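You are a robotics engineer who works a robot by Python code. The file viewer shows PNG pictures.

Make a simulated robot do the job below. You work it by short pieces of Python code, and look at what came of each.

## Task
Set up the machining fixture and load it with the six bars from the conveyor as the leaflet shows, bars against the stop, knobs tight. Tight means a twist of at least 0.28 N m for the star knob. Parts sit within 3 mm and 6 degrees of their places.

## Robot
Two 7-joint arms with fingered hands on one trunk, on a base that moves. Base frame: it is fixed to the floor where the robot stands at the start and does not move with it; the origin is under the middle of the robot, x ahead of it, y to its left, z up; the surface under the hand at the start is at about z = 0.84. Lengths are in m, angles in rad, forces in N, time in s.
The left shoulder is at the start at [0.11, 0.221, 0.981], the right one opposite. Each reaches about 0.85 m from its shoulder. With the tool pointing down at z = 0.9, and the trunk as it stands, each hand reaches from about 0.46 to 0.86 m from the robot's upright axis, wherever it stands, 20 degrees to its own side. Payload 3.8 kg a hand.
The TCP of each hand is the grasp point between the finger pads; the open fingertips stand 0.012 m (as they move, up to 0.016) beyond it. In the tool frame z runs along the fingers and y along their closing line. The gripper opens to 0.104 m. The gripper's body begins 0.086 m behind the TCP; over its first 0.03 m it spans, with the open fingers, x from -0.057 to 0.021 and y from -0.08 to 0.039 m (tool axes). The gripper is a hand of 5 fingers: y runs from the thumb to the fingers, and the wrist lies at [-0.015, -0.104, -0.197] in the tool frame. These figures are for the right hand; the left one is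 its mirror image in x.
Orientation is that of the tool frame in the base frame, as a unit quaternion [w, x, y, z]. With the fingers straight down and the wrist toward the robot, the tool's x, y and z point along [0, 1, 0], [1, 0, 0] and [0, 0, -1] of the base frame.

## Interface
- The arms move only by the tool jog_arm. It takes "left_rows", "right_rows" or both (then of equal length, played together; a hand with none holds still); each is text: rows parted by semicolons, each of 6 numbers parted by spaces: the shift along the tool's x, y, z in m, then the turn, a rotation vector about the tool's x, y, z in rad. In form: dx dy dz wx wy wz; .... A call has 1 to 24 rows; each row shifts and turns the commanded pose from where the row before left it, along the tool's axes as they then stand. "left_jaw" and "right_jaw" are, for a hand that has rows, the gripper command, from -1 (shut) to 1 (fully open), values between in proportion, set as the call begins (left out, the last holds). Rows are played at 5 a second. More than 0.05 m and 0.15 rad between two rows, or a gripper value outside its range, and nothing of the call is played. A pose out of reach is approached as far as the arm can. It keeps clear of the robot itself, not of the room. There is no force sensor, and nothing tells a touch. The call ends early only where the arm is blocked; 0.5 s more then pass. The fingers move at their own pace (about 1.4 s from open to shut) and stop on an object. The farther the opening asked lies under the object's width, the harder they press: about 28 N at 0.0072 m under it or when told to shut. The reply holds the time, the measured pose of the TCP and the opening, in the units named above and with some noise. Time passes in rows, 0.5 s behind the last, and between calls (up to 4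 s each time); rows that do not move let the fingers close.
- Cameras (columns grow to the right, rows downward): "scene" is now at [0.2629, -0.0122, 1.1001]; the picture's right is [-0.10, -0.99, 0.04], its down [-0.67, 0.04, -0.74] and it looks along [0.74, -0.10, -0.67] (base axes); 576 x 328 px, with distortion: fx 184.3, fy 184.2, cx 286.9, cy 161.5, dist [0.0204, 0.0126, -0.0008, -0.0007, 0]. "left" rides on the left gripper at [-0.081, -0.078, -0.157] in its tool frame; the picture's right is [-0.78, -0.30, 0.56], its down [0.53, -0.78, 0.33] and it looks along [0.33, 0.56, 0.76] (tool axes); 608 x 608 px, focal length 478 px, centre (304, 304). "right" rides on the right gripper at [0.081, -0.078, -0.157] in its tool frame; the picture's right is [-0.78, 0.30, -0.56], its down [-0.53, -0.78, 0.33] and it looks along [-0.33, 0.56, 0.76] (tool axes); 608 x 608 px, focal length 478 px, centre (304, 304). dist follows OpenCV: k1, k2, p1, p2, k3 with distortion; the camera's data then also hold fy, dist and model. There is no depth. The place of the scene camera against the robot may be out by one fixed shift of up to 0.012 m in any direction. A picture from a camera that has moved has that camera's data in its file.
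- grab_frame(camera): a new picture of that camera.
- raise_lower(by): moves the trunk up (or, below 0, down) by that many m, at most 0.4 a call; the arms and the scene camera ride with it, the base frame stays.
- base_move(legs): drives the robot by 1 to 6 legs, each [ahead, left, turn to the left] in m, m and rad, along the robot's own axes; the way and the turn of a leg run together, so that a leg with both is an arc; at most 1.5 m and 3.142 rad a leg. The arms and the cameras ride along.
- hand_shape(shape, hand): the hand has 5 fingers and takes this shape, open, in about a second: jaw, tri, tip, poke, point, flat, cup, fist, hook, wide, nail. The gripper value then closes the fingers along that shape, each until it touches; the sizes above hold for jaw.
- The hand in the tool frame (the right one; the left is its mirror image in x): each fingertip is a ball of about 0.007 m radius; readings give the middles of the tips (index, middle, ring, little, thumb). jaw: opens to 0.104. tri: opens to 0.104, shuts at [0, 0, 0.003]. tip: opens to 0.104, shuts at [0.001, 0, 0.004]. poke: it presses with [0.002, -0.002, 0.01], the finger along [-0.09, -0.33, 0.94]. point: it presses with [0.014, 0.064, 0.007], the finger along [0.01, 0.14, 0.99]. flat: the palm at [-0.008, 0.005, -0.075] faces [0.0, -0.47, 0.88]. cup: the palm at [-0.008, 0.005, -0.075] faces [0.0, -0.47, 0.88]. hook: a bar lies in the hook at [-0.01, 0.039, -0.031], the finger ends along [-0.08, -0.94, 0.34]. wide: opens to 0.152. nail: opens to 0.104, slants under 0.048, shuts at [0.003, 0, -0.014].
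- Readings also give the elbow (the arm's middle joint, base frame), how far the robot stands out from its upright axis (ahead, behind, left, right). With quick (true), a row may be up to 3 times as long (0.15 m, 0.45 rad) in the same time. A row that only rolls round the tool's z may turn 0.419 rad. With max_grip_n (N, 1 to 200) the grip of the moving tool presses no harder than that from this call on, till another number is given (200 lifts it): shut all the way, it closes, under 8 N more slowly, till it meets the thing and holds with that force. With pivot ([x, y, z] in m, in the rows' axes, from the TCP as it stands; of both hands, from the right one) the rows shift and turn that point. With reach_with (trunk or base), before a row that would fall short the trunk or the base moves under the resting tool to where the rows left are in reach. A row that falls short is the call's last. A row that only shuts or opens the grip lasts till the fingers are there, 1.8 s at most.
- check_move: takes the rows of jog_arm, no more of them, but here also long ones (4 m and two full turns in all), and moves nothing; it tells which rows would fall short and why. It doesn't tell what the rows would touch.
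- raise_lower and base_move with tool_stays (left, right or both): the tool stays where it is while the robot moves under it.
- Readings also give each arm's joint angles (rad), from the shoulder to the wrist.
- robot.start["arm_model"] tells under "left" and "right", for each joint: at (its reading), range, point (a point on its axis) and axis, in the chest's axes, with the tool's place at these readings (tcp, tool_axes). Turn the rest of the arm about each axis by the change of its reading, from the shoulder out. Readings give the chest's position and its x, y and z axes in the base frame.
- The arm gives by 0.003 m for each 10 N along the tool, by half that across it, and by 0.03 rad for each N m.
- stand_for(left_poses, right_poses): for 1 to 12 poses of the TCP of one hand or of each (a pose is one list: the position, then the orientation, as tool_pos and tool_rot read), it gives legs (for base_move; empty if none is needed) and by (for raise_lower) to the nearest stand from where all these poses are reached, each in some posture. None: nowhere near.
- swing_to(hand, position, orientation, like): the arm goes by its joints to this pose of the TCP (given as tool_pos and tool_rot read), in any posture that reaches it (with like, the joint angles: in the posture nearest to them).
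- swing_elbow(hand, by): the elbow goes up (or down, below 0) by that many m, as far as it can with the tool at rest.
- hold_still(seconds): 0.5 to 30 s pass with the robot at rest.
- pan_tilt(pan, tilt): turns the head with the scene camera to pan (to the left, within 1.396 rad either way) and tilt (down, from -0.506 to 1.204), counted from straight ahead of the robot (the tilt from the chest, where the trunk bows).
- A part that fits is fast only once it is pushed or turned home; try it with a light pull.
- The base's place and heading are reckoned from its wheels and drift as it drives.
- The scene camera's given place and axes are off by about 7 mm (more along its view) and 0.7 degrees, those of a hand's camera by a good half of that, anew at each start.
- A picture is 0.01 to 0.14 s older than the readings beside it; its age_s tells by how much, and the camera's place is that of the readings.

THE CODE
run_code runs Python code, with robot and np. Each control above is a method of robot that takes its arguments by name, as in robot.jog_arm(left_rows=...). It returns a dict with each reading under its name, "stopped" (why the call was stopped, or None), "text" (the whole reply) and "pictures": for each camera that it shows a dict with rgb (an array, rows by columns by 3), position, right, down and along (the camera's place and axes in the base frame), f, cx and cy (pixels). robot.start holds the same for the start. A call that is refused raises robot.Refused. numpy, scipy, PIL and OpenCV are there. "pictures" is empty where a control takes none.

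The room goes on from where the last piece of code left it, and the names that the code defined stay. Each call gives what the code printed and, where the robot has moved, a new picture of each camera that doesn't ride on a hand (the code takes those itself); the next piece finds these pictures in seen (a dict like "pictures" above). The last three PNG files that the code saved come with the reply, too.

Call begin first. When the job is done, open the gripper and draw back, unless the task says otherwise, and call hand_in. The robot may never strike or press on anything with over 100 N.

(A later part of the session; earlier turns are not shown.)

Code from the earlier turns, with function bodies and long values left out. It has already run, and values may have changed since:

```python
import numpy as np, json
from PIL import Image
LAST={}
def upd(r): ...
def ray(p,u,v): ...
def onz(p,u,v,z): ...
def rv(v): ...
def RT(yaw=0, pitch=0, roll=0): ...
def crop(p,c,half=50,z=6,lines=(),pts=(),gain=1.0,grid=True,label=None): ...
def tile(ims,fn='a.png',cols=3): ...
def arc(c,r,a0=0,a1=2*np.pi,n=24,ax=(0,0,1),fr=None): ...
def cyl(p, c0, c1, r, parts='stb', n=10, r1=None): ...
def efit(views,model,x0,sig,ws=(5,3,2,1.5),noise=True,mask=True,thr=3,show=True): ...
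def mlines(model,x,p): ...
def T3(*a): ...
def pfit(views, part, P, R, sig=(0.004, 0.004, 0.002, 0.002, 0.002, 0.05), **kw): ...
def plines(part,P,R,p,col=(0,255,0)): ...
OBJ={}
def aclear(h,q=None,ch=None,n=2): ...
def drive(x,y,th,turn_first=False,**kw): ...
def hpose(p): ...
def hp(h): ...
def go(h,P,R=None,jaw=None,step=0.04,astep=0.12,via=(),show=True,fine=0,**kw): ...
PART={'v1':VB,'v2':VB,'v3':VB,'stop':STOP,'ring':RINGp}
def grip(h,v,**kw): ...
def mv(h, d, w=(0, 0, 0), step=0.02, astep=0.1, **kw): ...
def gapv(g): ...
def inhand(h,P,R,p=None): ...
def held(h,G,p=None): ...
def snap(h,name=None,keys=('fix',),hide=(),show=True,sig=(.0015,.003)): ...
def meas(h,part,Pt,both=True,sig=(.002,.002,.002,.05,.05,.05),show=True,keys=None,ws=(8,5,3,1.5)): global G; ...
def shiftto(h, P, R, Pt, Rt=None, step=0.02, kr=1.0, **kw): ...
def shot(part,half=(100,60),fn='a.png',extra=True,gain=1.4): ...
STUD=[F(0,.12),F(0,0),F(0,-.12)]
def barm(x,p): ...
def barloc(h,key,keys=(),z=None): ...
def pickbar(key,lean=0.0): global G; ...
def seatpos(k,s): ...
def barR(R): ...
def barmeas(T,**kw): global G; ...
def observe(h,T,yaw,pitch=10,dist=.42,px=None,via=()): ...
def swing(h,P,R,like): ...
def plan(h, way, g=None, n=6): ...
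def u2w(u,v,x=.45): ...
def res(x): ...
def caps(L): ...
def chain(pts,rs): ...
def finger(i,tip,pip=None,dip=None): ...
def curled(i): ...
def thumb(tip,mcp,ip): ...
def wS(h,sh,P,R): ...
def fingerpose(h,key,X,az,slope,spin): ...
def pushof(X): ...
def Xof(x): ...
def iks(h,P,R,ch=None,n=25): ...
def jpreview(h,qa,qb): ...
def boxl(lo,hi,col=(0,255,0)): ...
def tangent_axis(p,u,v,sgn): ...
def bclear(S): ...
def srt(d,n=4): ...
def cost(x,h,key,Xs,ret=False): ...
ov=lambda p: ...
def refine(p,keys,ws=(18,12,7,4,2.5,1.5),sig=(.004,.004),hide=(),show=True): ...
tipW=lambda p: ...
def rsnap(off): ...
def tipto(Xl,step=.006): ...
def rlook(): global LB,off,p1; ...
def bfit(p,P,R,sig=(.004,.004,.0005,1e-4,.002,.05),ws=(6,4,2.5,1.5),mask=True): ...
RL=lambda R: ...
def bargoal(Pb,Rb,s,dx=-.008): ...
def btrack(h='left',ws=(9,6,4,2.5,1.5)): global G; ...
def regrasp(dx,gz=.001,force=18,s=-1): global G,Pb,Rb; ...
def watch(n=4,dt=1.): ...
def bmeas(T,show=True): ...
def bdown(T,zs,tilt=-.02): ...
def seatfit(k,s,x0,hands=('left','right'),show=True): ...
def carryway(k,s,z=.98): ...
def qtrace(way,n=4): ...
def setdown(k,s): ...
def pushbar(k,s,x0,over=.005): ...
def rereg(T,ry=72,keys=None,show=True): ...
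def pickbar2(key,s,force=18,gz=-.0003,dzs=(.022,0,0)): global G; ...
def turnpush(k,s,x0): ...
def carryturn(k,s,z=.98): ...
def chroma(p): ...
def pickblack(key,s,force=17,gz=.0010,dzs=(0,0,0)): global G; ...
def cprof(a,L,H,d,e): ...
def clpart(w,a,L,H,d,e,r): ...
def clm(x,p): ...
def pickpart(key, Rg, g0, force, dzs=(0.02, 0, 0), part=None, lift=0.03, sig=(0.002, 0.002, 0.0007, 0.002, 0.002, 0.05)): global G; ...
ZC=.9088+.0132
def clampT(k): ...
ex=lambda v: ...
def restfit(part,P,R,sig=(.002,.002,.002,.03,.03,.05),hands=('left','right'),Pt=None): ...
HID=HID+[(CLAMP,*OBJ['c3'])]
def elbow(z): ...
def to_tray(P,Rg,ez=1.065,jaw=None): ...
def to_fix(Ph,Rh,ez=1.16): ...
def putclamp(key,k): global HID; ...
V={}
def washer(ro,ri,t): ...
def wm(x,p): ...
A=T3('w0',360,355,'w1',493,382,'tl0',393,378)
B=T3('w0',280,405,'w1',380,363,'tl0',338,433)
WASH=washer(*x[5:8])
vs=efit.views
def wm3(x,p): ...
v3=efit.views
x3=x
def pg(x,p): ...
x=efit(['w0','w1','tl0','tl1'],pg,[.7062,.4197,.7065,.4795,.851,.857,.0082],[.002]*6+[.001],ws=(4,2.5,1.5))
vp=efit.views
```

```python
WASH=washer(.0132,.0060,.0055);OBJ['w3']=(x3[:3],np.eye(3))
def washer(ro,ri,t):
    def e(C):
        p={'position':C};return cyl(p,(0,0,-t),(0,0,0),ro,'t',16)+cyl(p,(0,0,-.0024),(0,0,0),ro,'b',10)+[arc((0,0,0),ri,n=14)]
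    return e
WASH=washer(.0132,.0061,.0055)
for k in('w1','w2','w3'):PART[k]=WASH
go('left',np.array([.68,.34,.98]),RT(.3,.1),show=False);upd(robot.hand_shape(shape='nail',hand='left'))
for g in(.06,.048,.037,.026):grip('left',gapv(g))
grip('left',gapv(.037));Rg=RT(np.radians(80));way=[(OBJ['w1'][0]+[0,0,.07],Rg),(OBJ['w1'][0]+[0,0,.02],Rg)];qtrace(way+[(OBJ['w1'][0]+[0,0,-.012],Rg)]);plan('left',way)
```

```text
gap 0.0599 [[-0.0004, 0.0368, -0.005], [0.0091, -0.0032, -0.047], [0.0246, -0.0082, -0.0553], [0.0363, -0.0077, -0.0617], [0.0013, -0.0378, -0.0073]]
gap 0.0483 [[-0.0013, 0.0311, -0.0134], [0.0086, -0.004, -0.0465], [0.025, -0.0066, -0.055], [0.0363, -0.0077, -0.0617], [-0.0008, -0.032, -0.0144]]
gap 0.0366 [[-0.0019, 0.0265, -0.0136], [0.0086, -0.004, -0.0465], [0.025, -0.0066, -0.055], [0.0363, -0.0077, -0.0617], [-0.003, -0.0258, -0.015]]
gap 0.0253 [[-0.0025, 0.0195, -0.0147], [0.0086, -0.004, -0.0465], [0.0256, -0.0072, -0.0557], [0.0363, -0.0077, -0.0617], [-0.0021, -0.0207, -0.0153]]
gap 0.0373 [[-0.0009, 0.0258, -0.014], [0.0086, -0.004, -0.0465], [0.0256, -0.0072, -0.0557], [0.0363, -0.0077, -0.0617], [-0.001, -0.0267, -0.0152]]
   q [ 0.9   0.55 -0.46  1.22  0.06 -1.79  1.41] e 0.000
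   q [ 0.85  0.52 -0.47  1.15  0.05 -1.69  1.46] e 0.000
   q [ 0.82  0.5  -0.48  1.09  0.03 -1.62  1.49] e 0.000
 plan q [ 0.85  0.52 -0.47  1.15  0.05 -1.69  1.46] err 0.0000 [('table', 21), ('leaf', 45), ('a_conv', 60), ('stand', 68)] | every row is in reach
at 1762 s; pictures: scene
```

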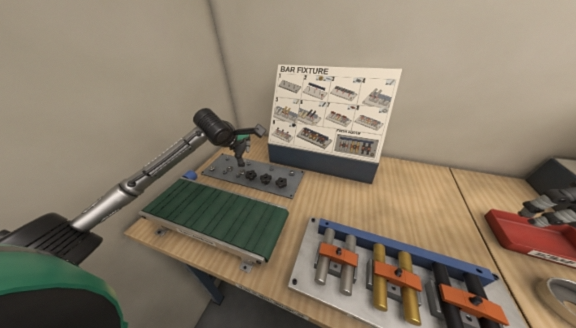

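```python
go('left',*way[-1],via=way[:-1],step=.025)
p=snap('left',keys=());P,R=pfit([p],WASH,*OBJ['w1'],sig=(.002,.002,.0007,.002,.002,1e-4),ws=(7,4,2.5,1.5),noise=False);print(P,inhand('left',P,R,p)[0],LAST['left_elbow'],aclear('left'))
tile([crop(p,(304,304),304,1,plines(WASH,P,R,p),gain=1.3),crop(p,(290,375),100,3,plines(WASH,P,R,p),gain=1.5)])
```

```text
left at [0.7321 0.42   0.8765] err [-0.7  1.   0.3] [-0.1  -0.15  0.2 ] gap 0.0376 q [0.836, 0.524, -0.457, 1.166, 0.042, -1.698, 1.459] [('conv', 59), ('table', 121)]
fit [0.7343 0.4181 0.8565 0.     0.     0.    ] sd*1e3 [0.2  0.28 0.51 1.98 1.99 0.1 ] n 39 med px 0.17 inl 0.87
[0.7343 0.4181 0.8565] [-0.0025 -0.0014  0.02  ] [0.423, 0.2168, 1.0425] [('conv', 59), ('table', 121)]
at 1768 s; pictures: scene, a.png
```

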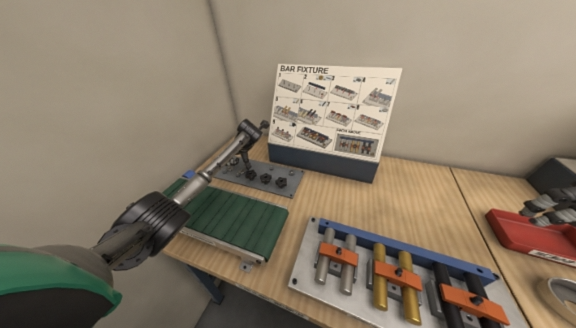

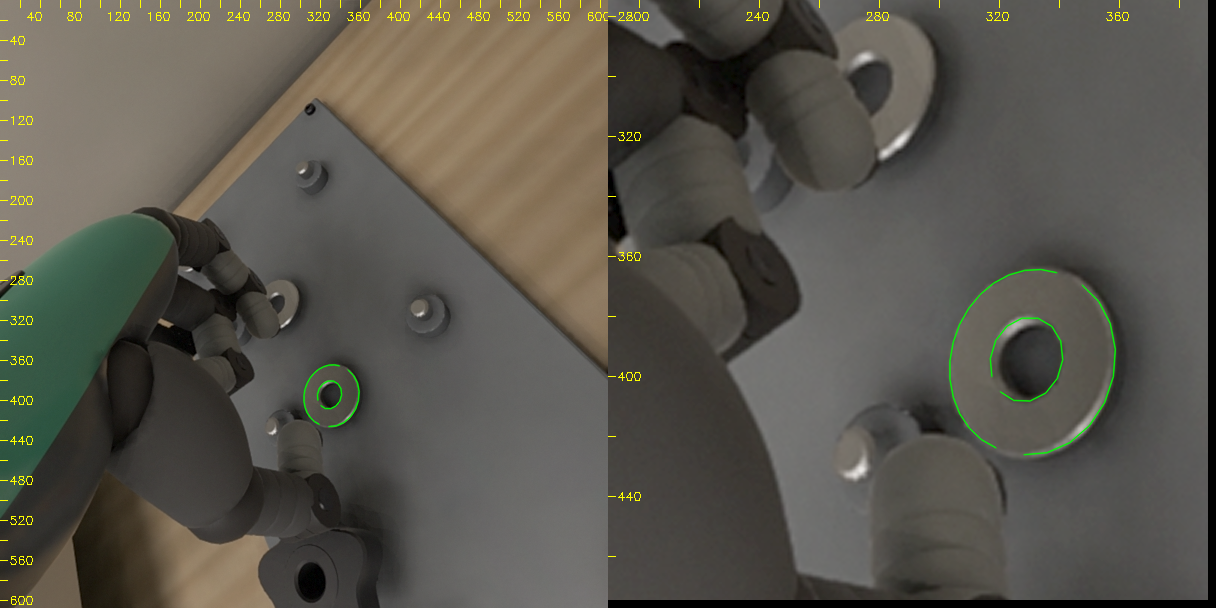

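```python
Ph,Rh=hpose(p)
def ontool(p,u,v,x=0):
    Ph,Rh=hpose(p);C,d=ray(p,u,v);C=Rh.T@(C-Ph);d=Rh.T@d;return np.round((C+d*(x-C[0])/d[0])*1e3,1)
print('thumb tip',ontool(p,300,440,-.001),'thumb IP cap',ontool(p,322,500,-.009),'IP',ontool(p,305,500,0),'index tip',ontool(p,262,320,-.001),'DIP cap',ontool(p,256,279,-.008),'PIP cap',ontool(p,211,240,-.011),'mid DIP cap',ontool(p,243,364,.002))
Image.fromarray(crop(p,(280,420),170,3,gain=1.7)).save('a.png')
```

```text
thumb tip [ -1.  -25.9 -13.1] thumb IP cap [ -9.  -50.3 -25.2] IP [  0.  -46.7 -19.8] index tip [ -1.   27.  -13.5] DIP cap [ -8.   41.  -20.3] PIP cap [-11.   43.7 -49.2] mid DIP cap [  2.    2.5 -30.7]
at 1768 s; pictures: a.png
```

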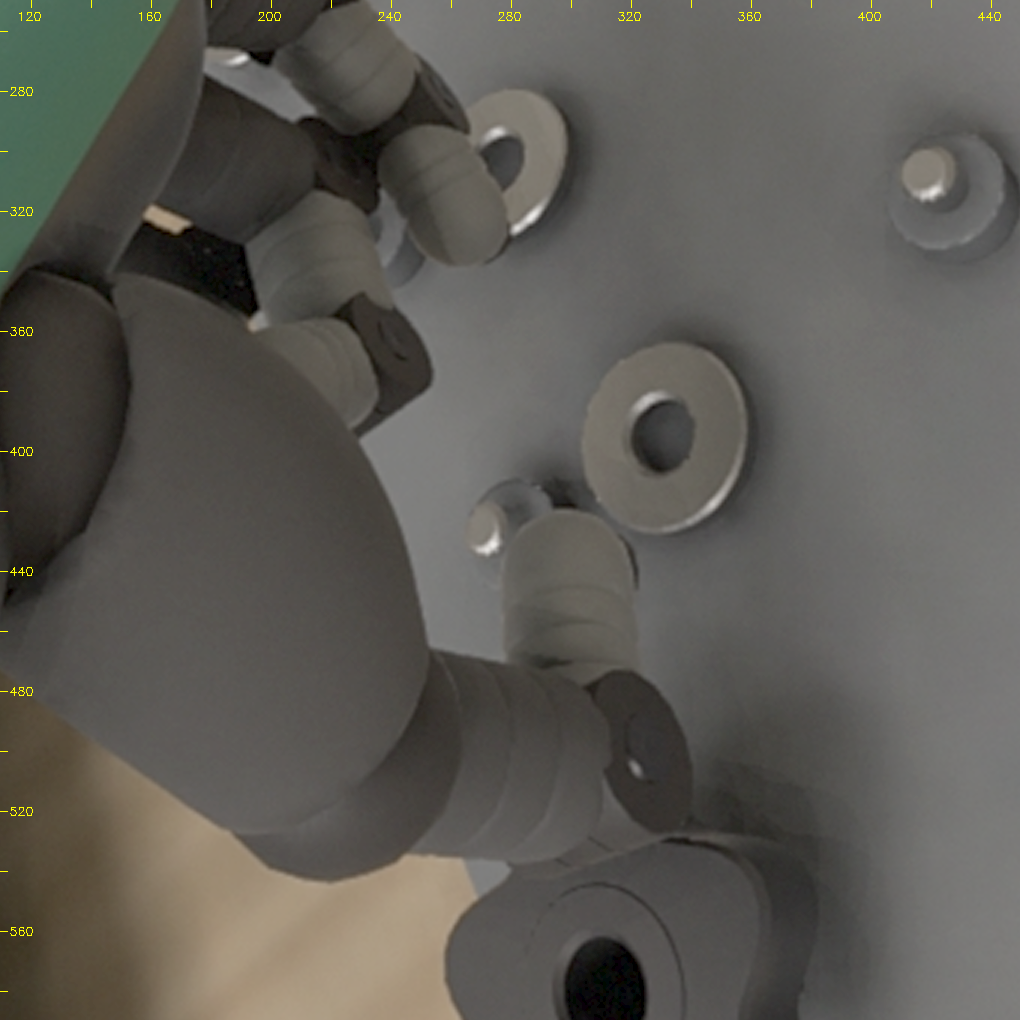

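```python
OBJ['w1']=(P,np.eye(3));Rg=RT(np.radians(-50));W1=P.copy()
way=[(W1+[0,0,.06],RT(1.3)),(W1+[-.01,0,.06],RT(.2)),(W1+[0,0,.05],Rg),(W1+[0,0,.015],Rg)];qtrace(way+[(W1+[0,0,-.014],Rg)]);plan('left',way,g=.04)
go('left',*way[-1],via=way[:-1],step=.025)
p=snap('left',keys=());P,R=pfit([p],WASH,*OBJ['w1'],sig=(.002,.002,.0007,.002,.002,1e-4),ws=(7,4,2.5,1.5),noise=False);print(P,inhand('left',P,R,p)[0],LAST['left_elbow'],aclear('left'))
tile([crop(p,(304,304),304,1,plines(WASH,P,R,p),gain=1.3),crop(p,(290,400),100,3,plines(WASH,P,R,p),gain=1.5)])
```

```text
q [ 0.86  0.57 -0.45  1.26  0.08 -1.73  1.35] e 0.000
   q [ 0.61  0.89 -0.34  1.5   0.73 -1.18  0.38] e 0.000
   q [ 0.98  0.75 -0.42  0.83  1.38 -1.38 -1.15] e 0.000
   q [ 0.96  0.72 -0.43  0.75  1.38 -1.33 -1.21] e 0.000
   q [ 0.96  0.68 -0.43  0.66  1.37 -1.29 -1.29] e 0.000
 plan q [ 0.96  0.72 -0.43  0.75  1.37 -1.33 -1.22] err 0.0000 [('table', 17), ('leaf', 51), ('a_conv', 60), ('a_lwall', 62)] | every row is in reach
left at [0.7321 0.4178 0.8711] err [-2.2 -0.3 -0.4] [ 0.07 -0.06 -0.02] gap 0.0376 q [0.937, 0.716, -0.398, 0.773, 1.358, -1.333, -1.208] [('lwall', 63), ('conv', 101)]
fit [ 0.7321  0.4201  0.8564 -0.0001  0.     -0.    ] sd*1e3 [0.38 0.1  0.55 1.99 1.99 0.1 ] n 32 med px 0.43 inl 0.72
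[0.7321 0.4201 0.8564] [ 0.0013 -0.0017  0.0148] [0.4319, 0.26, 1.0791] [('lwall', 63), ('conv', 101)]
at 1777 s; pictures: scene, a.png
```

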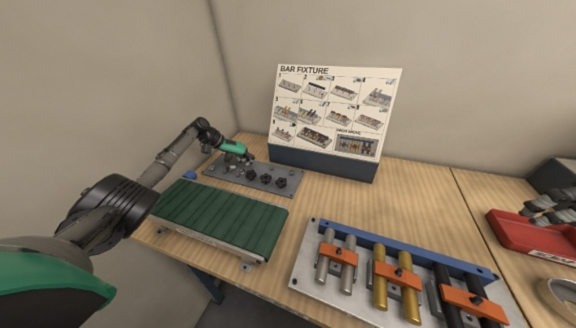

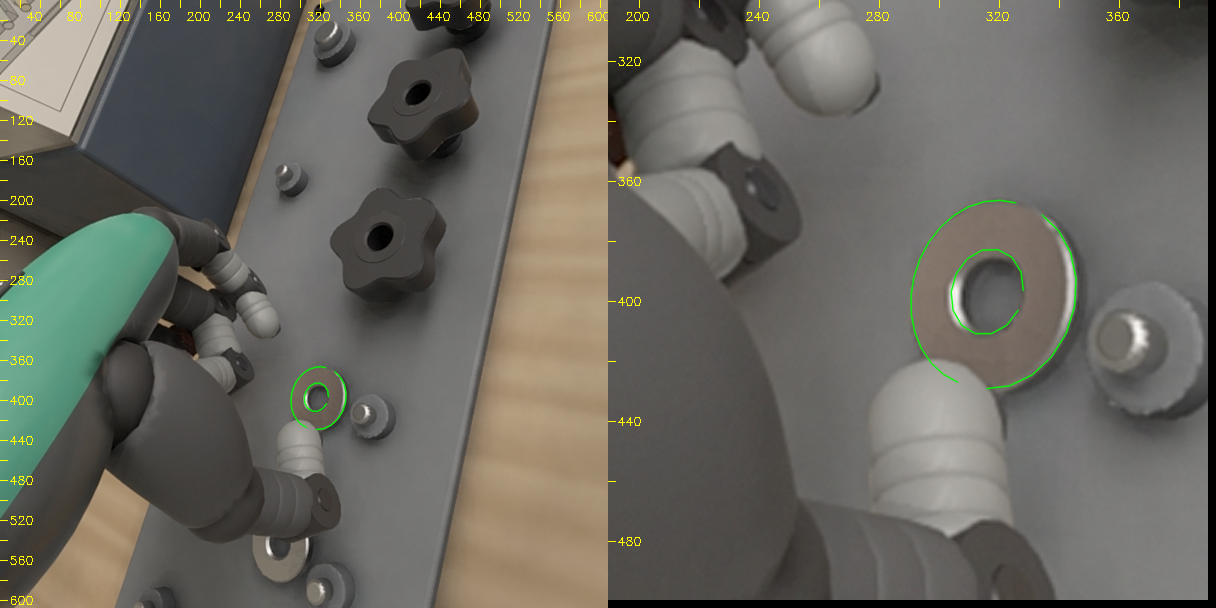

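```python
def wloc(key,show=True):
    p=snap('left',keys=());P,R=pfit([p],WASH,*OBJ[key],sig=(.002,.002,.0005,.002,.002,1e-4),ws=(6,4,2.5,1.5),noise=False,show=False);g=inhand('left',P,R,p)[0]
    if show:print(' washer',P,'in hand',np.round(g*1e3,1),'med %.2f n %d'%(np.median(np.abs(efit.r)),len(efit.r)),'tips',np.round(np.array(LAST['left_fingertips'])[[0,4]]*1e3,1).tolist(),'hand z %.4f'%hpose(p)[0][2])
    return P,g,p
def wdown(key,gzs,gxy=(-.002,-.0003)):
    P,g,p=wloc(key)
    for gz in gzs:
        mv('left',hpose(p)[1]@(g-np.r_[gxy,gz]),step=.006);P,g,p=wloc(key)
    return P,g,p
OBJ['w1']=(P,np.eye(3));P,g,p=wdown('w1',[-.004,-.010,-.0135])
Image.fromarray(crop(p,(280,385),100,5,plines(WASH,P,np.eye(3),p),gain=1.5)).save('a.png')
```

```text
washer [0.732  0.4204 0.8566] in hand [ 1.4 -1.9 14.8] med 0.33 n 30 tips [[-0.9, 25.8, -14.0], [-1.0, -26.7, -15.2]] hand z 0.8713
 washer [0.7319 0.4201 0.8562] in hand [-3.2 -1.7 -4.7] med 0.30 n 28 tips [[-0.9, 25.8, -14.0], [-1.0, -26.7, -15.2]] hand z 0.8515
 washer [0.7329 0.4187 0.8564] in hand [-1.3 -0.1 -7.8] med 0.30 n 27 tips [[-0.9, 25.8, -14.0], [-1.0, -26.7, -15.2]] hand z 0.8486
 washer [0.7315 0.419  0.8563] in hand [ -3.2  -1.4 -15. ] med 0.36 n 26 tips [[-0.9, 25.8, -14.0], [-1.0, -26.7, -15.2]] hand z 0.8413
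at 1782 s; pictures: scene, a.png
```

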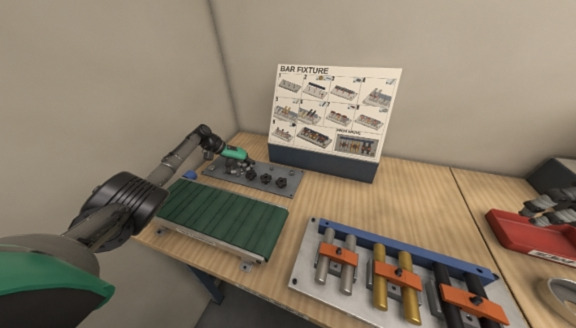

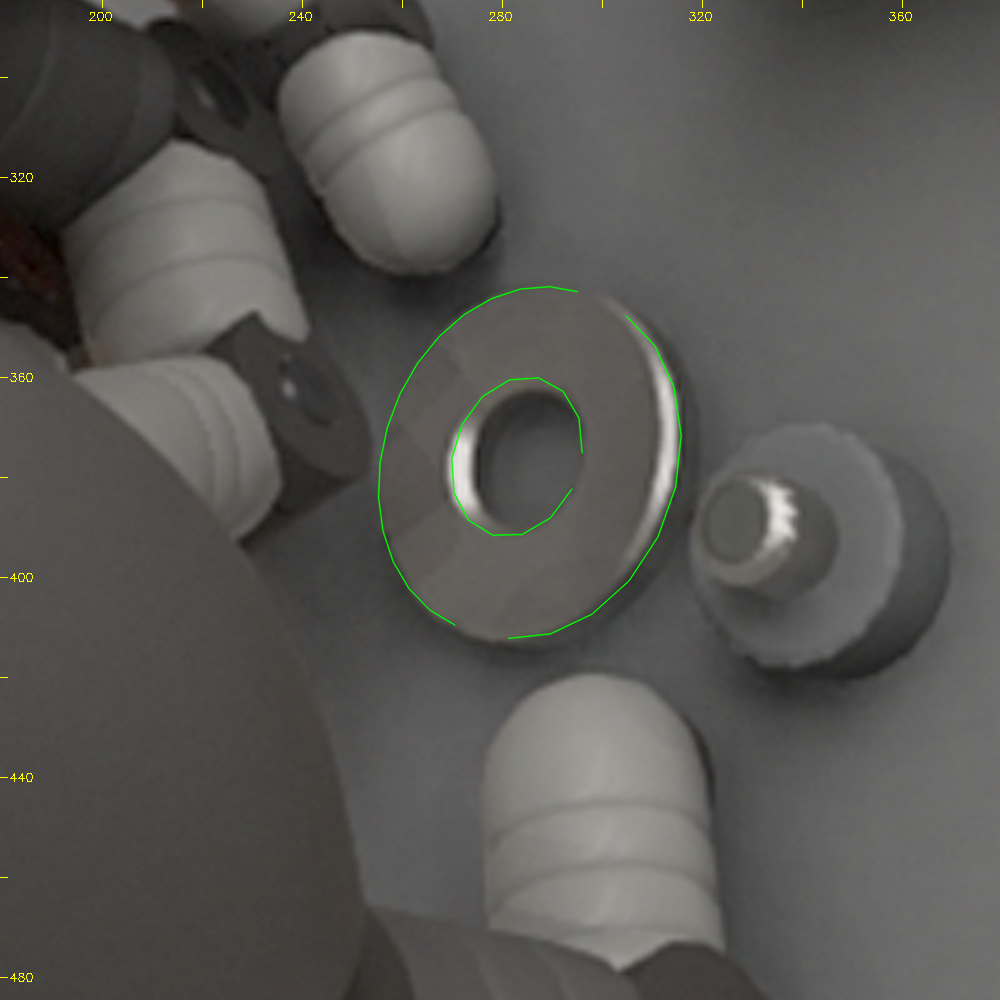

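```python
mv('left',hpose(p)[1]@[-.001,-.0007,0]+[0,0,-.0007],step=.006);P,g,p=wloc('w1')
grip('left',-1,max_grip_n=5);G=inhand('left',P,np.eye(3));p1=snap('left',keys=())
mv('left',[0,0,.016],step=.008)
def wtrack(sig=(.002,.002,.002,.15,.15,1e-4)):
    global G
    p=snap('left',keys=());P,R=held('left',G,p);P,R=pfit([p],WASH,P,R,sig=sig,ws=(9,6,4,2.5,1.5),noise=False,show=False);G=inhand('left',P,R,p)
    print(' G',np.round(G[0]*1e3,1),'tilt',np.round(R[:2,2],3),'z %.4f'%P[2],'gap',LAST['left_finger_gap'],'med %.2f n %d'%(np.median(np.abs(efit.r)),len(efit.r)),np.round(np.array(LAST['left_fingertips'])[[0,4]]*1e3,1).tolist());return P,R,p
P,R,p=wtrack()
tile([crop(p1,(280,385),75,4,gain=1.5),crop(p,(280,385),75,4,plines(WASH,P,R,p),gain=1.5)])
```

```text
washer [0.7319 0.4205 0.8563] in hand [ -1.5  -0.9 -14.2] med 0.42 n 28 tips [[-2.0, 24.7, -13.8], [-1.0, -26.7, -15.2]] hand z 0.8421
gap 0.0233 [[-0.0036, 0.0178, -0.0138], [0.0098, -0.004, -0.0489], [0.0253, -0.0069, -0.0573], [0.0364, -0.0085, -0.0635], [-0.0023, -0.0202, -0.015]]
 G [ -2.8  -2.1 -12.9] tilt [-0.137 -0.177] z 0.8690 gap 0.0212 med 0.24 n 25 [[-3.5, 17.4, -13.0], [-2.3, -20.2, -15.0]]
at 1789 s; pictures: scene, a.png
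```

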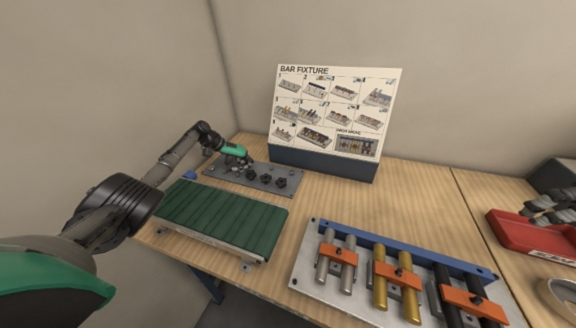

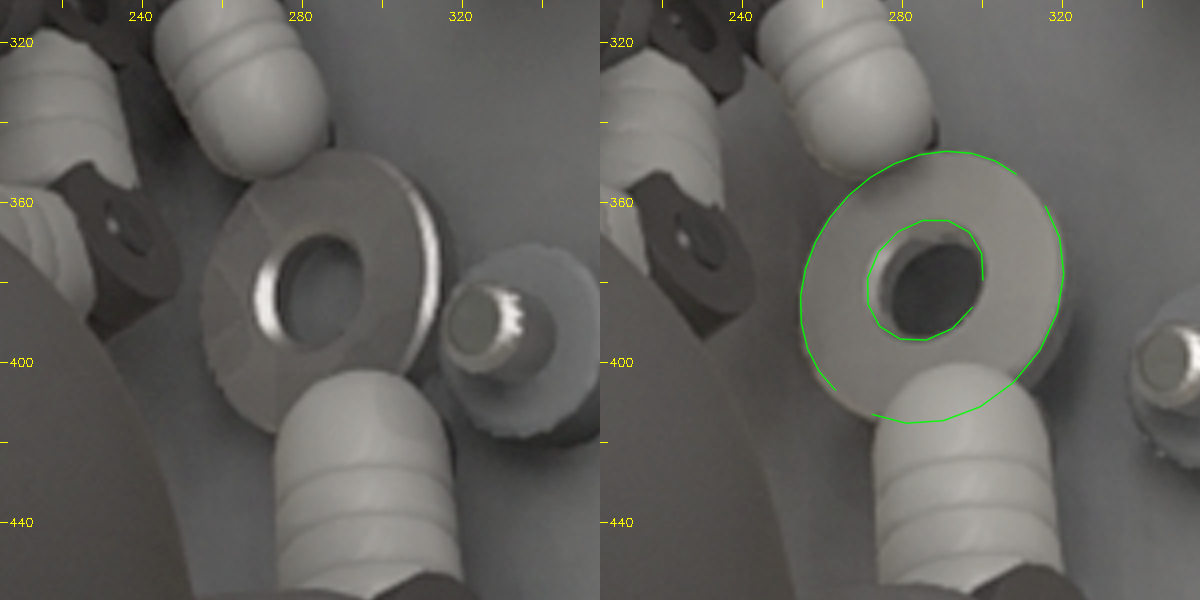

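```python
upd(robot.hold_still(seconds=1.5));P,R,p=wtrack();mv('left',[.01,0,.01],step=.008);P,R,p=wtrack();upd(robot.hold_still(seconds=1.5));P,R,p=wtrack()
Image.fromarray(crop(p,(280,385),75,5,plines(WASH,P,R,p),gain=1.5)).save('a.png')
```

```text
G [ -2.7  -2.1 -12.8] tilt [-0.144 -0.203] z 0.8689 gap 0.0212 med 0.20 n 26 [[-3.5, 17.4, -13.0], [-2.3, -20.2, -15.0]]
 G [ -2.6  -2.8 -12.9] tilt [-0.189 -0.178] z 0.8802 gap 0.0212 med 0.23 n 29 [[-3.0, 18.4, -13.9], [-1.5, -19.9, -14.1]]
 G [ -2.6  -2.8 -13. ] tilt [-0.182 -0.172] z 0.8802 gap 0.0212 med 0.16 n 28 [[-3.0, 18.4, -13.9], [-1.5, -19.9, -14.1]]
at 1796 s; pictures: scene, a.png
```

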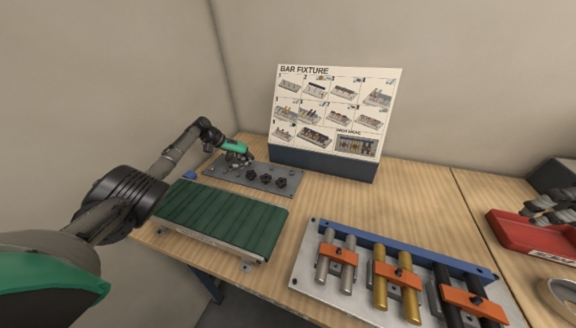

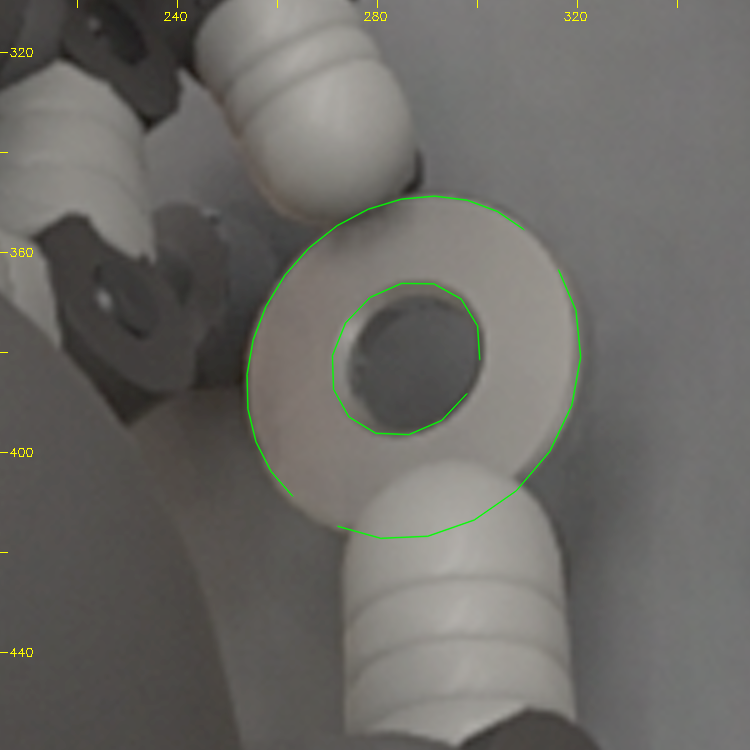

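```python
observe('right',[.495,-.24,.935],95,10,.40)
ZW=ZC+.0058
def washT(k):return np.r_[STUD[k][:2],ZW]
def wgoal(T,yaw):
    # hand pose that holds the washer level at T with about this hand yaw
    Rh=RT(yaw);n=Rh@G[1][:,2];w=np.cross(n,[0,0,1]);w=w/max(np.linalg.norm(w),1e-9)*np.arcsin(min(1,np.linalg.norm(w)));Rh=rv(w)@Rh
    return T-Rh@G[0],Rh
def wmeas(T,show=True):
    global G
    P,R=meas('left',WASH,T,sig=(.002,.002,.002,.08,.08,1e-4),ws=(7,4,2.5,1.5),show=False)
    if show:print(' off',np.round((P-T)*1e3,1),'tilt',np.round(R[:2,2],3),'G',np.round(G[0]*1e3,1),'gap',LAST['left_finger_gap'],'med %.2f n %d'%(np.median(np.abs(efit.r)),len(efit.r)))
    return P,R
Tw=washT(2);Ph,Rh=wgoal(Tw+[0,0,.030],np.radians(-50));P0,R0_=hp('left')
way=[(np.r_[P0[:2],.94],R0_),(np.array([.68,.25,.96]),R0_),(np.array([.60,-.05,.97]),Rh),(Ph+[0,0,.02],Rh),(Ph,Rh)];qtrace(way+[(Ph-[0,0,.03],Rh)]);plan('left',way,g=.03)
```

```text
observer right [ 0.5907 -0.4359  1.0497] [('pump', 143), ('stop', 161)] [('pump', 142), ('table', 283)] [-2. -2. -0.]
   q [ 1.07  0.73 -0.41  0.78  1.32 -1.44 -1.14] e 0.000
   q [ 0.71  0.8  -0.4   1.63  1.27 -1.37 -0.51] e 0.000
   q [ 0.81  0.33 -0.73  1.8   0.98 -1.4   0.15] e 0.000
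   q [ 0.84 -0.09 -1.06  1.69  0.62 -1.38  0.52] e 0.000
   q [ 0.81 -0.08 -1.08  1.68  0.6  -1.33  0.51] e 0.000
   q [ 0.78 -0.05 -1.11  1.65  0.58 -1.27  0.49] e 0.000
 plan q [ 0.81 -0.08 -1.08  1.68  0.6  -1.34  0.51] err 0.0000 [('stud3', 6), ('a_conv', 23), ('bars', 24), ('table', 25)] | every row is in reach
at 1800 s; pictures: scene
```

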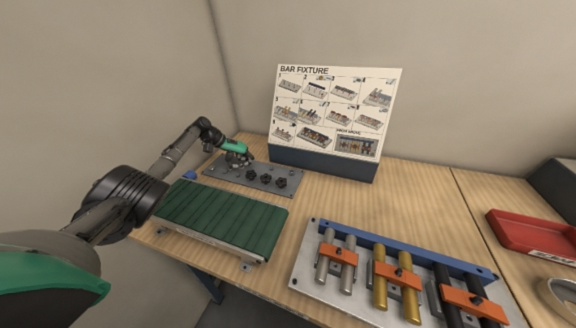

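```python
go('left',*way[1],via=way[:1],step=.02);elbow(1.15);wtrack();plan('left',way[2:],g=.03)
go('left',*way[-1],via=way[2:-1],step=.02);P,R=wmeas(Tw);shot(WASH,(75,50))
```

```text
left at [0.6785 0.249  0.9589] err [-1.5 -1.  -1.1] [-0.01 -0.01 -0.03] gap 0.0217 q [0.716, 0.833, -0.421, 1.646, 1.295, -1.347, -0.494] [('conv', 102), ('lwall', 113)]
 G [ -2.8  -2.6 -12.9] tilt [-0.24  -0.201] z 0.9726 gap 0.0217 med 0.24 n 26 [[-3.2, 18.6, -15.0], [-2.4, -20.3, -15.0]]
 plan q [ 1.23  0.06 -1.43  1.68  0.89 -1.07  0.82] err 0.0000 [('stud3', 6), ('bars', 24), ('stud2', 34), ('stop', 52)] | every row is in reach
left at [ 0.498  -0.2447  0.9431] err [ 1.9 -2.  -1.6] [-0.13 -0.29 -0.03] gap 0.0217 q [1.218, 0.054, -1.429, 1.67, 0.878, -1.065, 0.815] [('conv', 102), ('stud1', 134)]
 off [ 3.3 -3.  26.2] tilt [-0.134 -0.053] G [ -1.6  -0.8 -10.2] gap 0.0217 med 0.31 n 59
at 1816 s; pictures: scene, a.png
```

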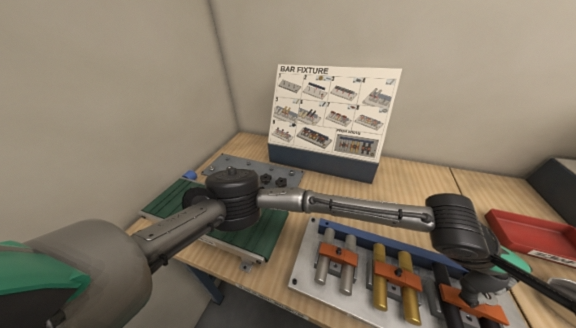

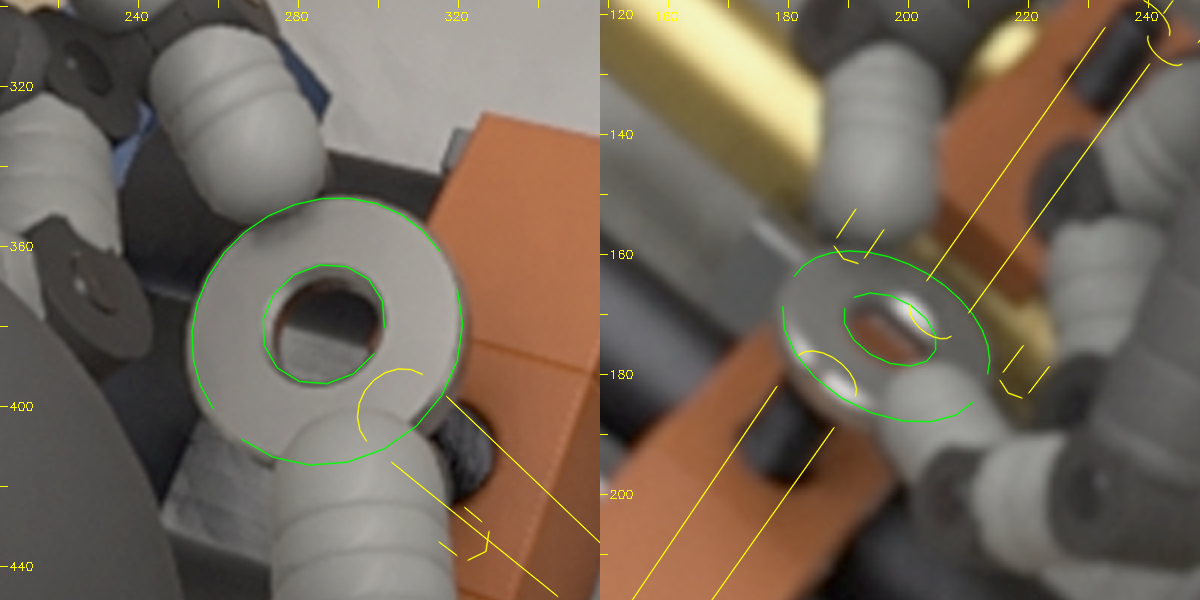

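```python
def wmove(T,z,gain=1.,kr=0.,step=.005):
    P,R=meas.last[:2];Pm=P-R[:,2]*.003;Tt=np.r_[P[:2]+gain*(T-Pm)[:2],T[2]+z];shiftto('left',P,R,Tt,None,step=step,kr=kr);return wmeas(T)
P,R=wmove(Tw,.021,kr=.6)
for i in range(3):
    if np.linalg.norm((P-R[:,2]*.003-Tw)[:2])<.0007:break
    P,R=wmove(Tw,.0205)
P,R=wmove(Tw,.014,gain=.6);shot(WASH,(75,50))
```

```text
off [-0.4 -0.7 21.2] tilt [-0.06  -0.044] G [ -1.3  -0.6 -10. ] gap 0.0219 med 0.23 n 58
 off [-0.7  0.5 14.8] tilt [-0.061 -0.047] G [ -1.3  -0.6 -10.3] gap 0.0219 med 0.24 n 59
at 1821 s; pictures: scene, a.png
```

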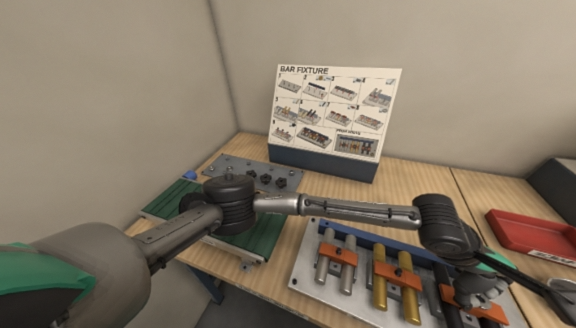

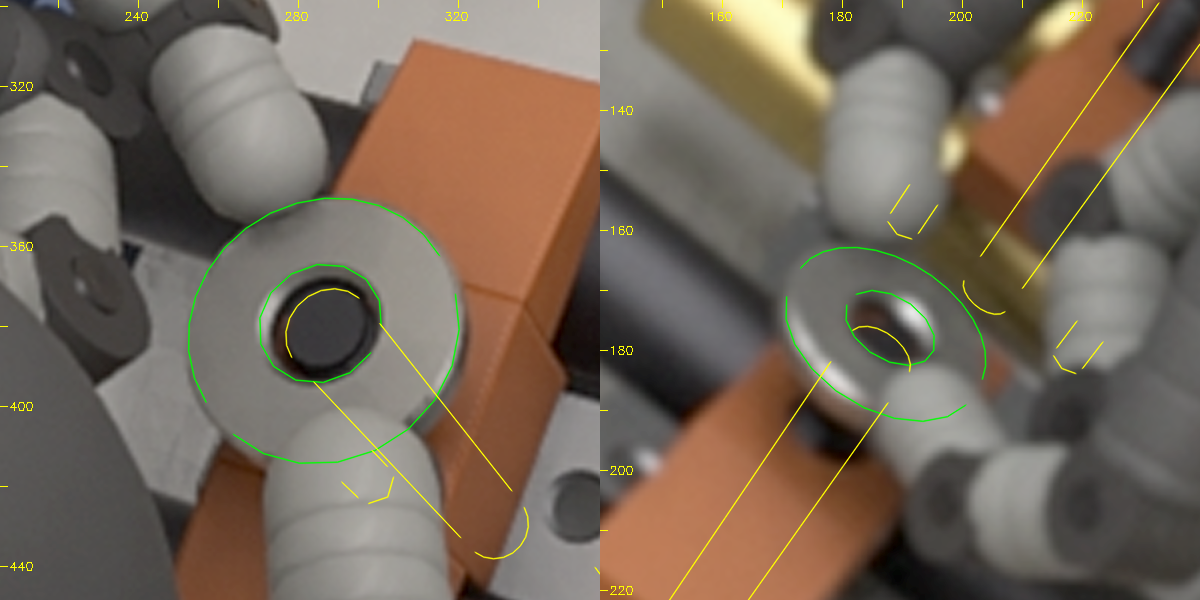

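```python
P,R=wmove(Tw,.008,gain=.6);P,R=wmove(Tw,.0028,gain=.6)
if P[2]-Tw[2]<.006:
    grip('left',gapv(.036),max_grip_n=200);mv('left',[0,0,.035],step=.012);P,R=restfit(WASH,Tw,np.eye(3),sig=(.001,.001,.002,.05,.05,1e-4))
shot(WASH,(75,50))
```

```text
off [-0.5  0.7  7. ] tilt [-0.069 -0.017] G [ -1.2  -1.3 -10.1] gap 0.0218 med 0.25 n 58
 off [-0.4  0.3  3.3] tilt [-0.065 -0.012] G [-1.1 -1.1 -9.7] gap 0.0218 med 0.26 n 56
gap 0.0355 [[-0.0021, 0.0251, -0.0137], [0.0086, -0.0037, -0.0484], [0.0251, -0.0051, -0.0558], [0.0362, -0.0082, -0.0623], [-0.0018, -0.0258, -0.0142]]
 rest off [-0.2  0.5 -0. ] tilt [-0.011 -0.005] yaw -0.000 med 0.26 n 57
at 1831 s; pictures: scene, a.png
```

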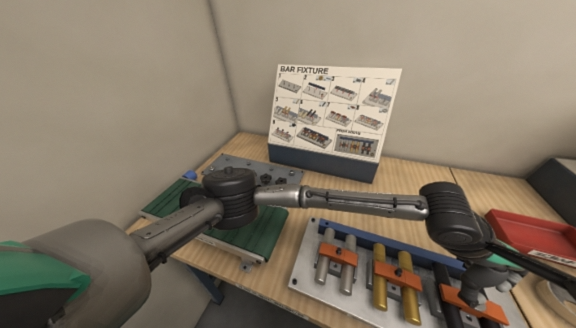

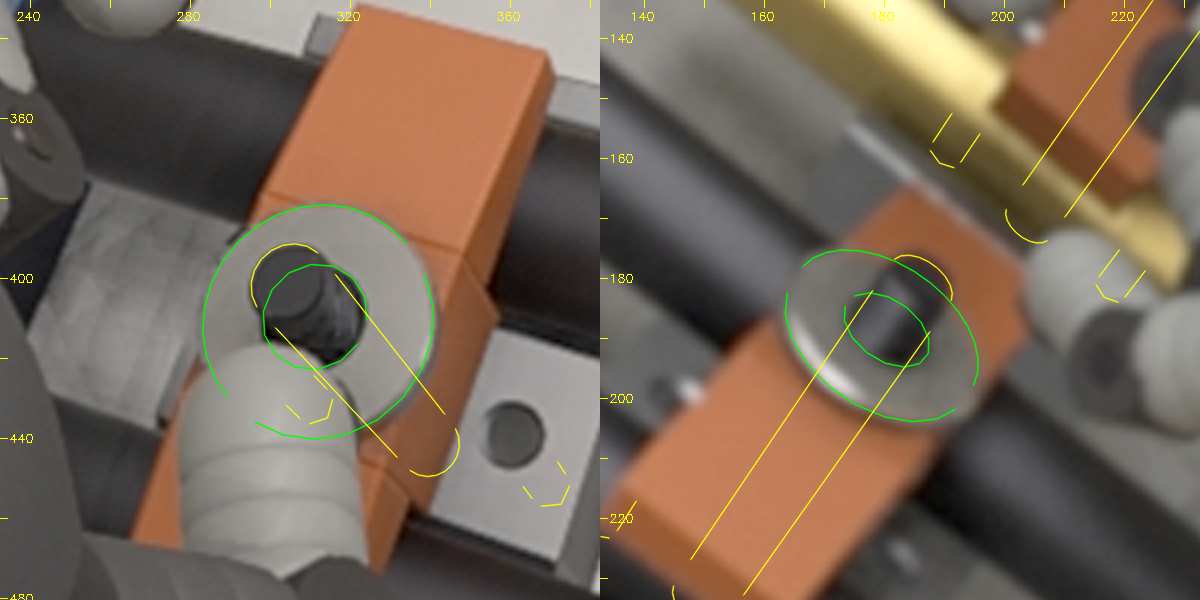

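```python
OBJ['w1']=(Tw.copy(),np.eye(3));HID=HID+[(WASH,*OBJ['w1'])];WASH=washer(.0134,.0061,.0058)
W2=OBJ['w2'][0];Rg=RT(np.radians(50))
P0,R0_=hp('left');go('left',np.array([.60,0,1.0]),RT(-.5),via=[(np.r_[P0[:2],1.0],R0_)],show=False)
observe('right',[.495,-.12,.935],95,10,.40)
to_tray(W2+[0,0,.015],Rg,ez=1.07,jaw=gapv(.037));print(LAST['left_elbow'],aclear('left'))
P,g,p=wdown('w2',[-.003,-.010])
Image.fromarray(crop(p,(290,400),130,4,plines(WASH,P,np.eye(3),p),gain=1.5)).save('a.png')
```

```text
observer right [ 0.5907 -0.3159  1.0497] [('stud3', 134), ('bars', 140)] [('pump', 196), ('table', 286)] [ 1. -0. -0.]
 plan q [ 0.73  0.81 -0.5   1.28  0.38 -1.3   1.03] err 0.0000 [('table', 16), ('motor', 60), ('lwall', 78), ('conv', 83)] | every row is in reach
left at [0.7316 0.477  0.8699] err [-0.5 -1.2 -1.2] [-0.26  0.19 -0.02] gap 0.0362 q [0.714, 0.798, -0.469, 1.285, 0.368, -1.311, 1.019] [('conv', 96), ('lwall', 123)]
[0.3991, 0.2928, 1.0525] [('conv', 96), ('lwall', 123)]
 washer [0.734  0.4775 0.8559] in hand [-1.6  1.8 14. ] med 0.44 n 34 tips [[-2.1, 25.1, -13.7], [-2.6, -26.8, -14.2]] hand z 0.8699
 washer [0.7327 0.4768 0.8558] in hand [-2.3  0.4 -2.8] med 0.47 n 38 tips [[-2.1, 25.1, -13.7], [-2.6, -26.8, -14.2]] hand z 0.8531
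 washer [0.7324 0.4774 0.8559] in hand [-1.9  0.5 -9.7] med 0.42 n 31 tips [[-2.1, 25.1, -13.7], [-2.6, -26.8, -14.2]] hand z 0.8462
at 1849 s; pictures: scene, a.png
```

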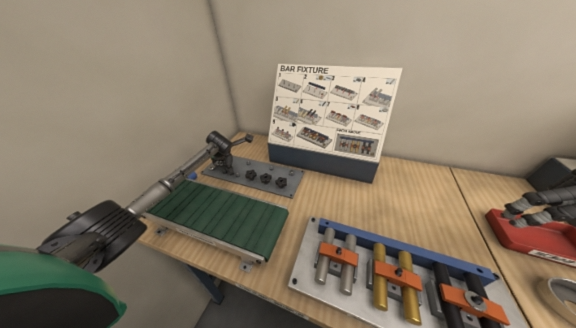

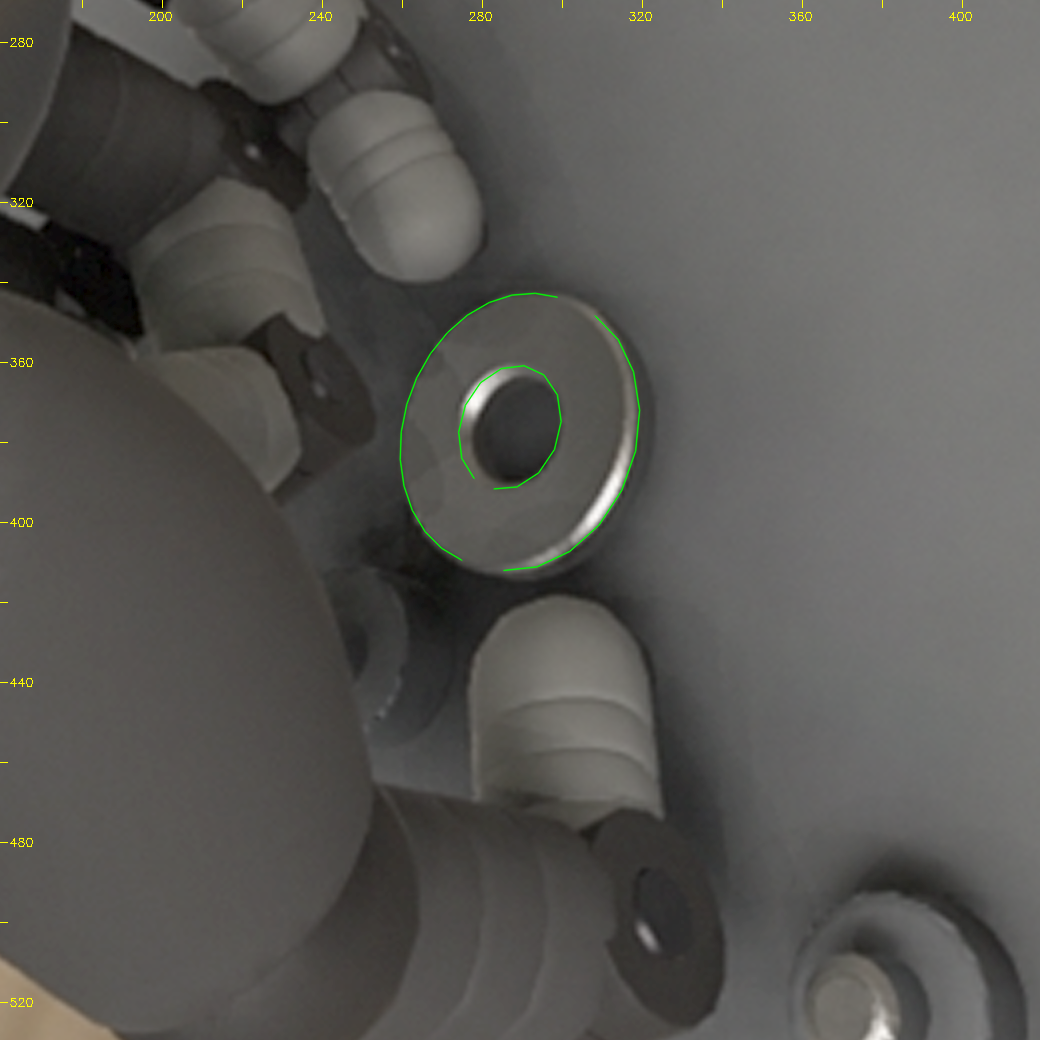

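```python
mv('left',hpose(p)[1]@(g-[-.0027,-.0008,-.0135]),step=.006);P,g,p=wloc('w2')
mv('left',hpose(p)[1]@(g-[-.0027,-.0008,-.0160]),step=.006);P,g,p=wloc('w2')
grip('left',-1,max_grip_n=5);G=inhand('left',P,np.eye(3));p1=snap('left',keys=())
mv('left',[0,0,.018],step=.008);P,R,p=wtrack()
tile([crop(p1,(280,385),75,4,gain=1.5),crop(p,(280,385),75,4,plines(WASH,P,R,p),gain=1.5)])
```

```text
washer [0.7332 0.4778 0.8559] in hand [ -2.4  -1.3 -13. ] med 0.46 n 30 tips [[-2.1, 25.1, -13.7], [-2.6, -26.8, -14.2]] hand z 0.8429
 washer [0.7335 0.4773 0.8558] in hand [ -2.7  -1.1 -14.5] med 0.39 n 32 tips [[-2.1, 25.1, -13.7], [-1.5, -27.4, -15.3]] hand z 0.8413
gap 0.0243 [[-0.0024, 0.0178, -0.0142], [0.0076, -0.0039, -0.0482], [0.025, -0.0071, -0.0553], [0.0362, -0.0082, -0.0623], [-0.0015, -0.0219, -0.0152]]
 G [ -3.4  -2.2 -13.2] tilt [-0.031  0.152] z 0.8709 gap 0.0212 med 0.26 n 20 [[-3.3, 18.4, -12.9], [-1.5, -19.8, -14.6]]
at 1856 s; pictures: scene, a.png
```

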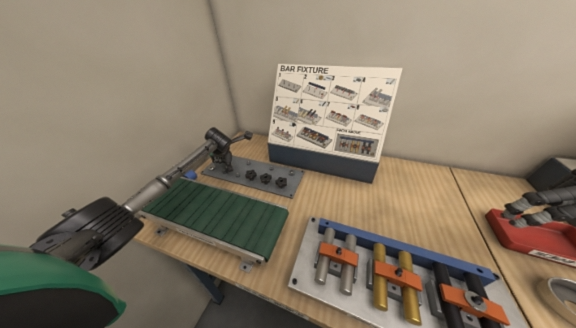

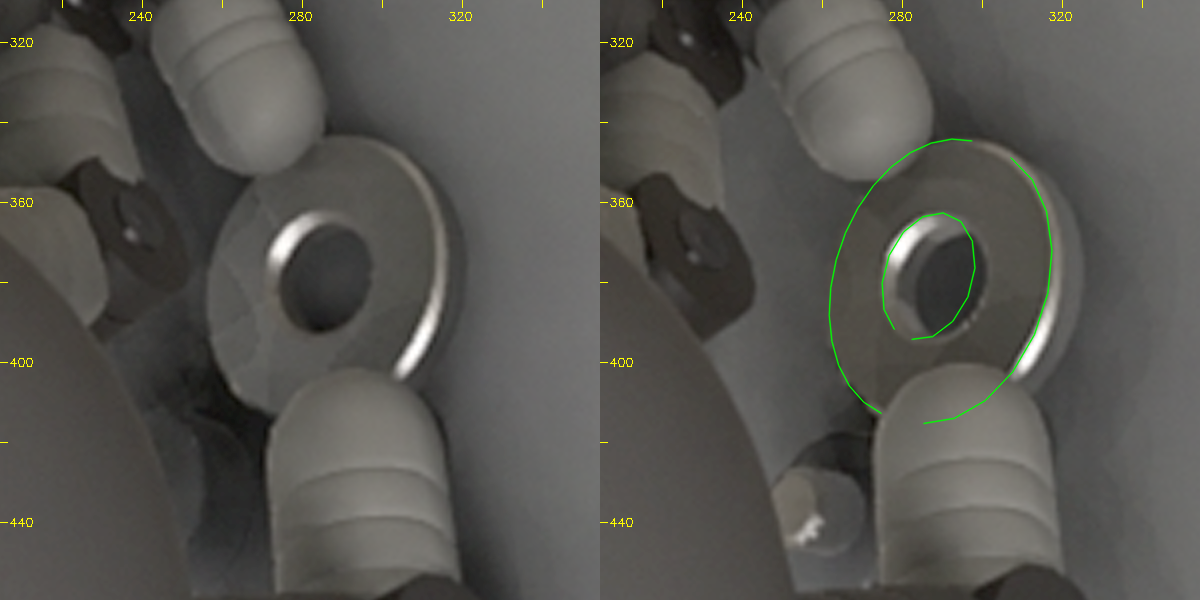

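```python
def wcarry(k,yaw):
    P0,R0_=hp('left');go('left',np.array([.67,.25,.96]),RT(yaw*.5),via=[(np.r_[P0[0],P0[1]-.005,.935],R0_)],step=.022,show=False);elbow(1.15);wtrack()
    Tw=washT(k);Ph,Rh=wgoal(Tw+[0,0,.032],yaw);way=[(np.array([.59,Tw[1]+.08,.97]),Rh),(Ph+[0,0,.015],Rh),(Ph,Rh)];plan('left',way,g=.03)
    go('left',*way[-1],via=way[:-1],step=.022);return wmeas(Tw)
def wput(key,k):
    global HID
    Tw=washT(k);P,R=wmove(Tw,.0215,kr=.7)
    for i in range(4):
        if np.linalg.norm((P-R[:,2]*.003-Tw)[:2])<.0007 and np.hypot(*R[:2,2])<.15:break
        P,R=wmove(Tw,.0208,kr=.4 if np.hypot(*R[:2,2])>.08 else 0)
    for z in(.014,.008,.003):
        P,R=wmove(Tw,z,gain=.6)
        if P[2]-Tw[2]>z+.003 or np.hypot(*R[:2,2])>.3:print('not following');shot(WASH,(75,50));return False
    grip('left',gapv(.036),max_grip_n=200);mv('left',[0,0,.035],step=.012);P,R=restfit(WASH,Tw,np.eye(3),sig=(.001,.001,.002,.05,.05,1e-4));shot(WASH,(75,50))
    OBJ[key]=(Tw.copy(),np.eye(3));HID=HID+[(WASH,*OBJ[key])];return True
P,R=wcarry(1,np.radians(-40));shot(WASH,(75,50))
if np.hypot(*R[:2,2])<.25 and len(efit.r)>35:print(wput('w2',1))
```

```text
G [ -2.5  -2.8 -12.2] tilt [0.041 0.15 ] z 0.9709 gap 0.0223 med 0.18 n 25 [[-2.7, 16.8, -13.9], [-1.6, -20.8, -14.7]]
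 plan q [ 1.21  0.24 -1.43  2.05  0.58 -1.56  0.93] err 0.0000 [('stud2', 8), ('bars', 28), ('conv', 48), ('stop', 51)] | every row is in reach
left at [ 0.5    -0.1177  0.9488] err [0.  0.5 0.7] [-0.05  0.15  0.14] gap 0.0222 q [1.213, 0.241, -1.445, 2.051, 0.583, -1.548, 0.939] [('conv', 98), ('stud1', 159)]
 off [ 1.7  1.3 31.7] tilt [-0.044 -0.061] G [ -2.4  -2.7 -11.1] gap 0.0222 med 0.41 n 46
 off [ 1.  -1.4 20.9] tilt [ 0.001 -0.034] G [ -2.9  -1.4 -11.1] gap 0.0215 med 0.26 n 50
 off [ 0.2 -0.8 19.7] tilt [-0.024  0.117] G [ -2.9  -1.1 -10.3] gap 0.0229 med 0.48 n 49
 off [-1.1  1.2 21. ] tilt [-0.032  0.061] G [-2.5 -1.2 -9.9] gap 0.0229 med 0.48 n 43
 off [ 1.   0.3 20.4] tilt [-0.057  0.056] G [ -2.4  -1.4 -10. ] gap 0.0229 med 0.39 n 46
 off [ 0.1  0.5 21.2] tilt [-0.012 -0.002] G [ -2.   -1.6 -10.2] gap 0.0229 med 0.37 n 48
 off [ 0.5 -0.7 13.7] tilt [0.035 0.065] G [-2.8 -1.1 -9.8] gap 0.0229 med 0.44 n 44
 off [-0.7  0.1  9.1] tilt [ 0.032 -0.061] G [ -2.9  -1.8 -11.1] gap 0.0233 med 0.27 n 50
 off [-0.9 -0.3  3. ] tilt [ 0.061 -0.077] G [ -3.4  -2.1 -11.7] gap 0.0233 med 0.29 n 49
gap 0.0365 [[-0.0015, 0.0249, -0.0141], [0.0078, -0.0044, -0.0477], [0.0255, -0.0058, -0.0557], [0.0365, -0.0081, -0.0616], [-0.0007, -0.027, -0.0144]]
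 rest off [-0.8  0.2  0.1] tilt [ 0.    -0.001] yaw 0.000 med 0.39 n 72
True
at 1890 s; pictures: scene, a.png
```

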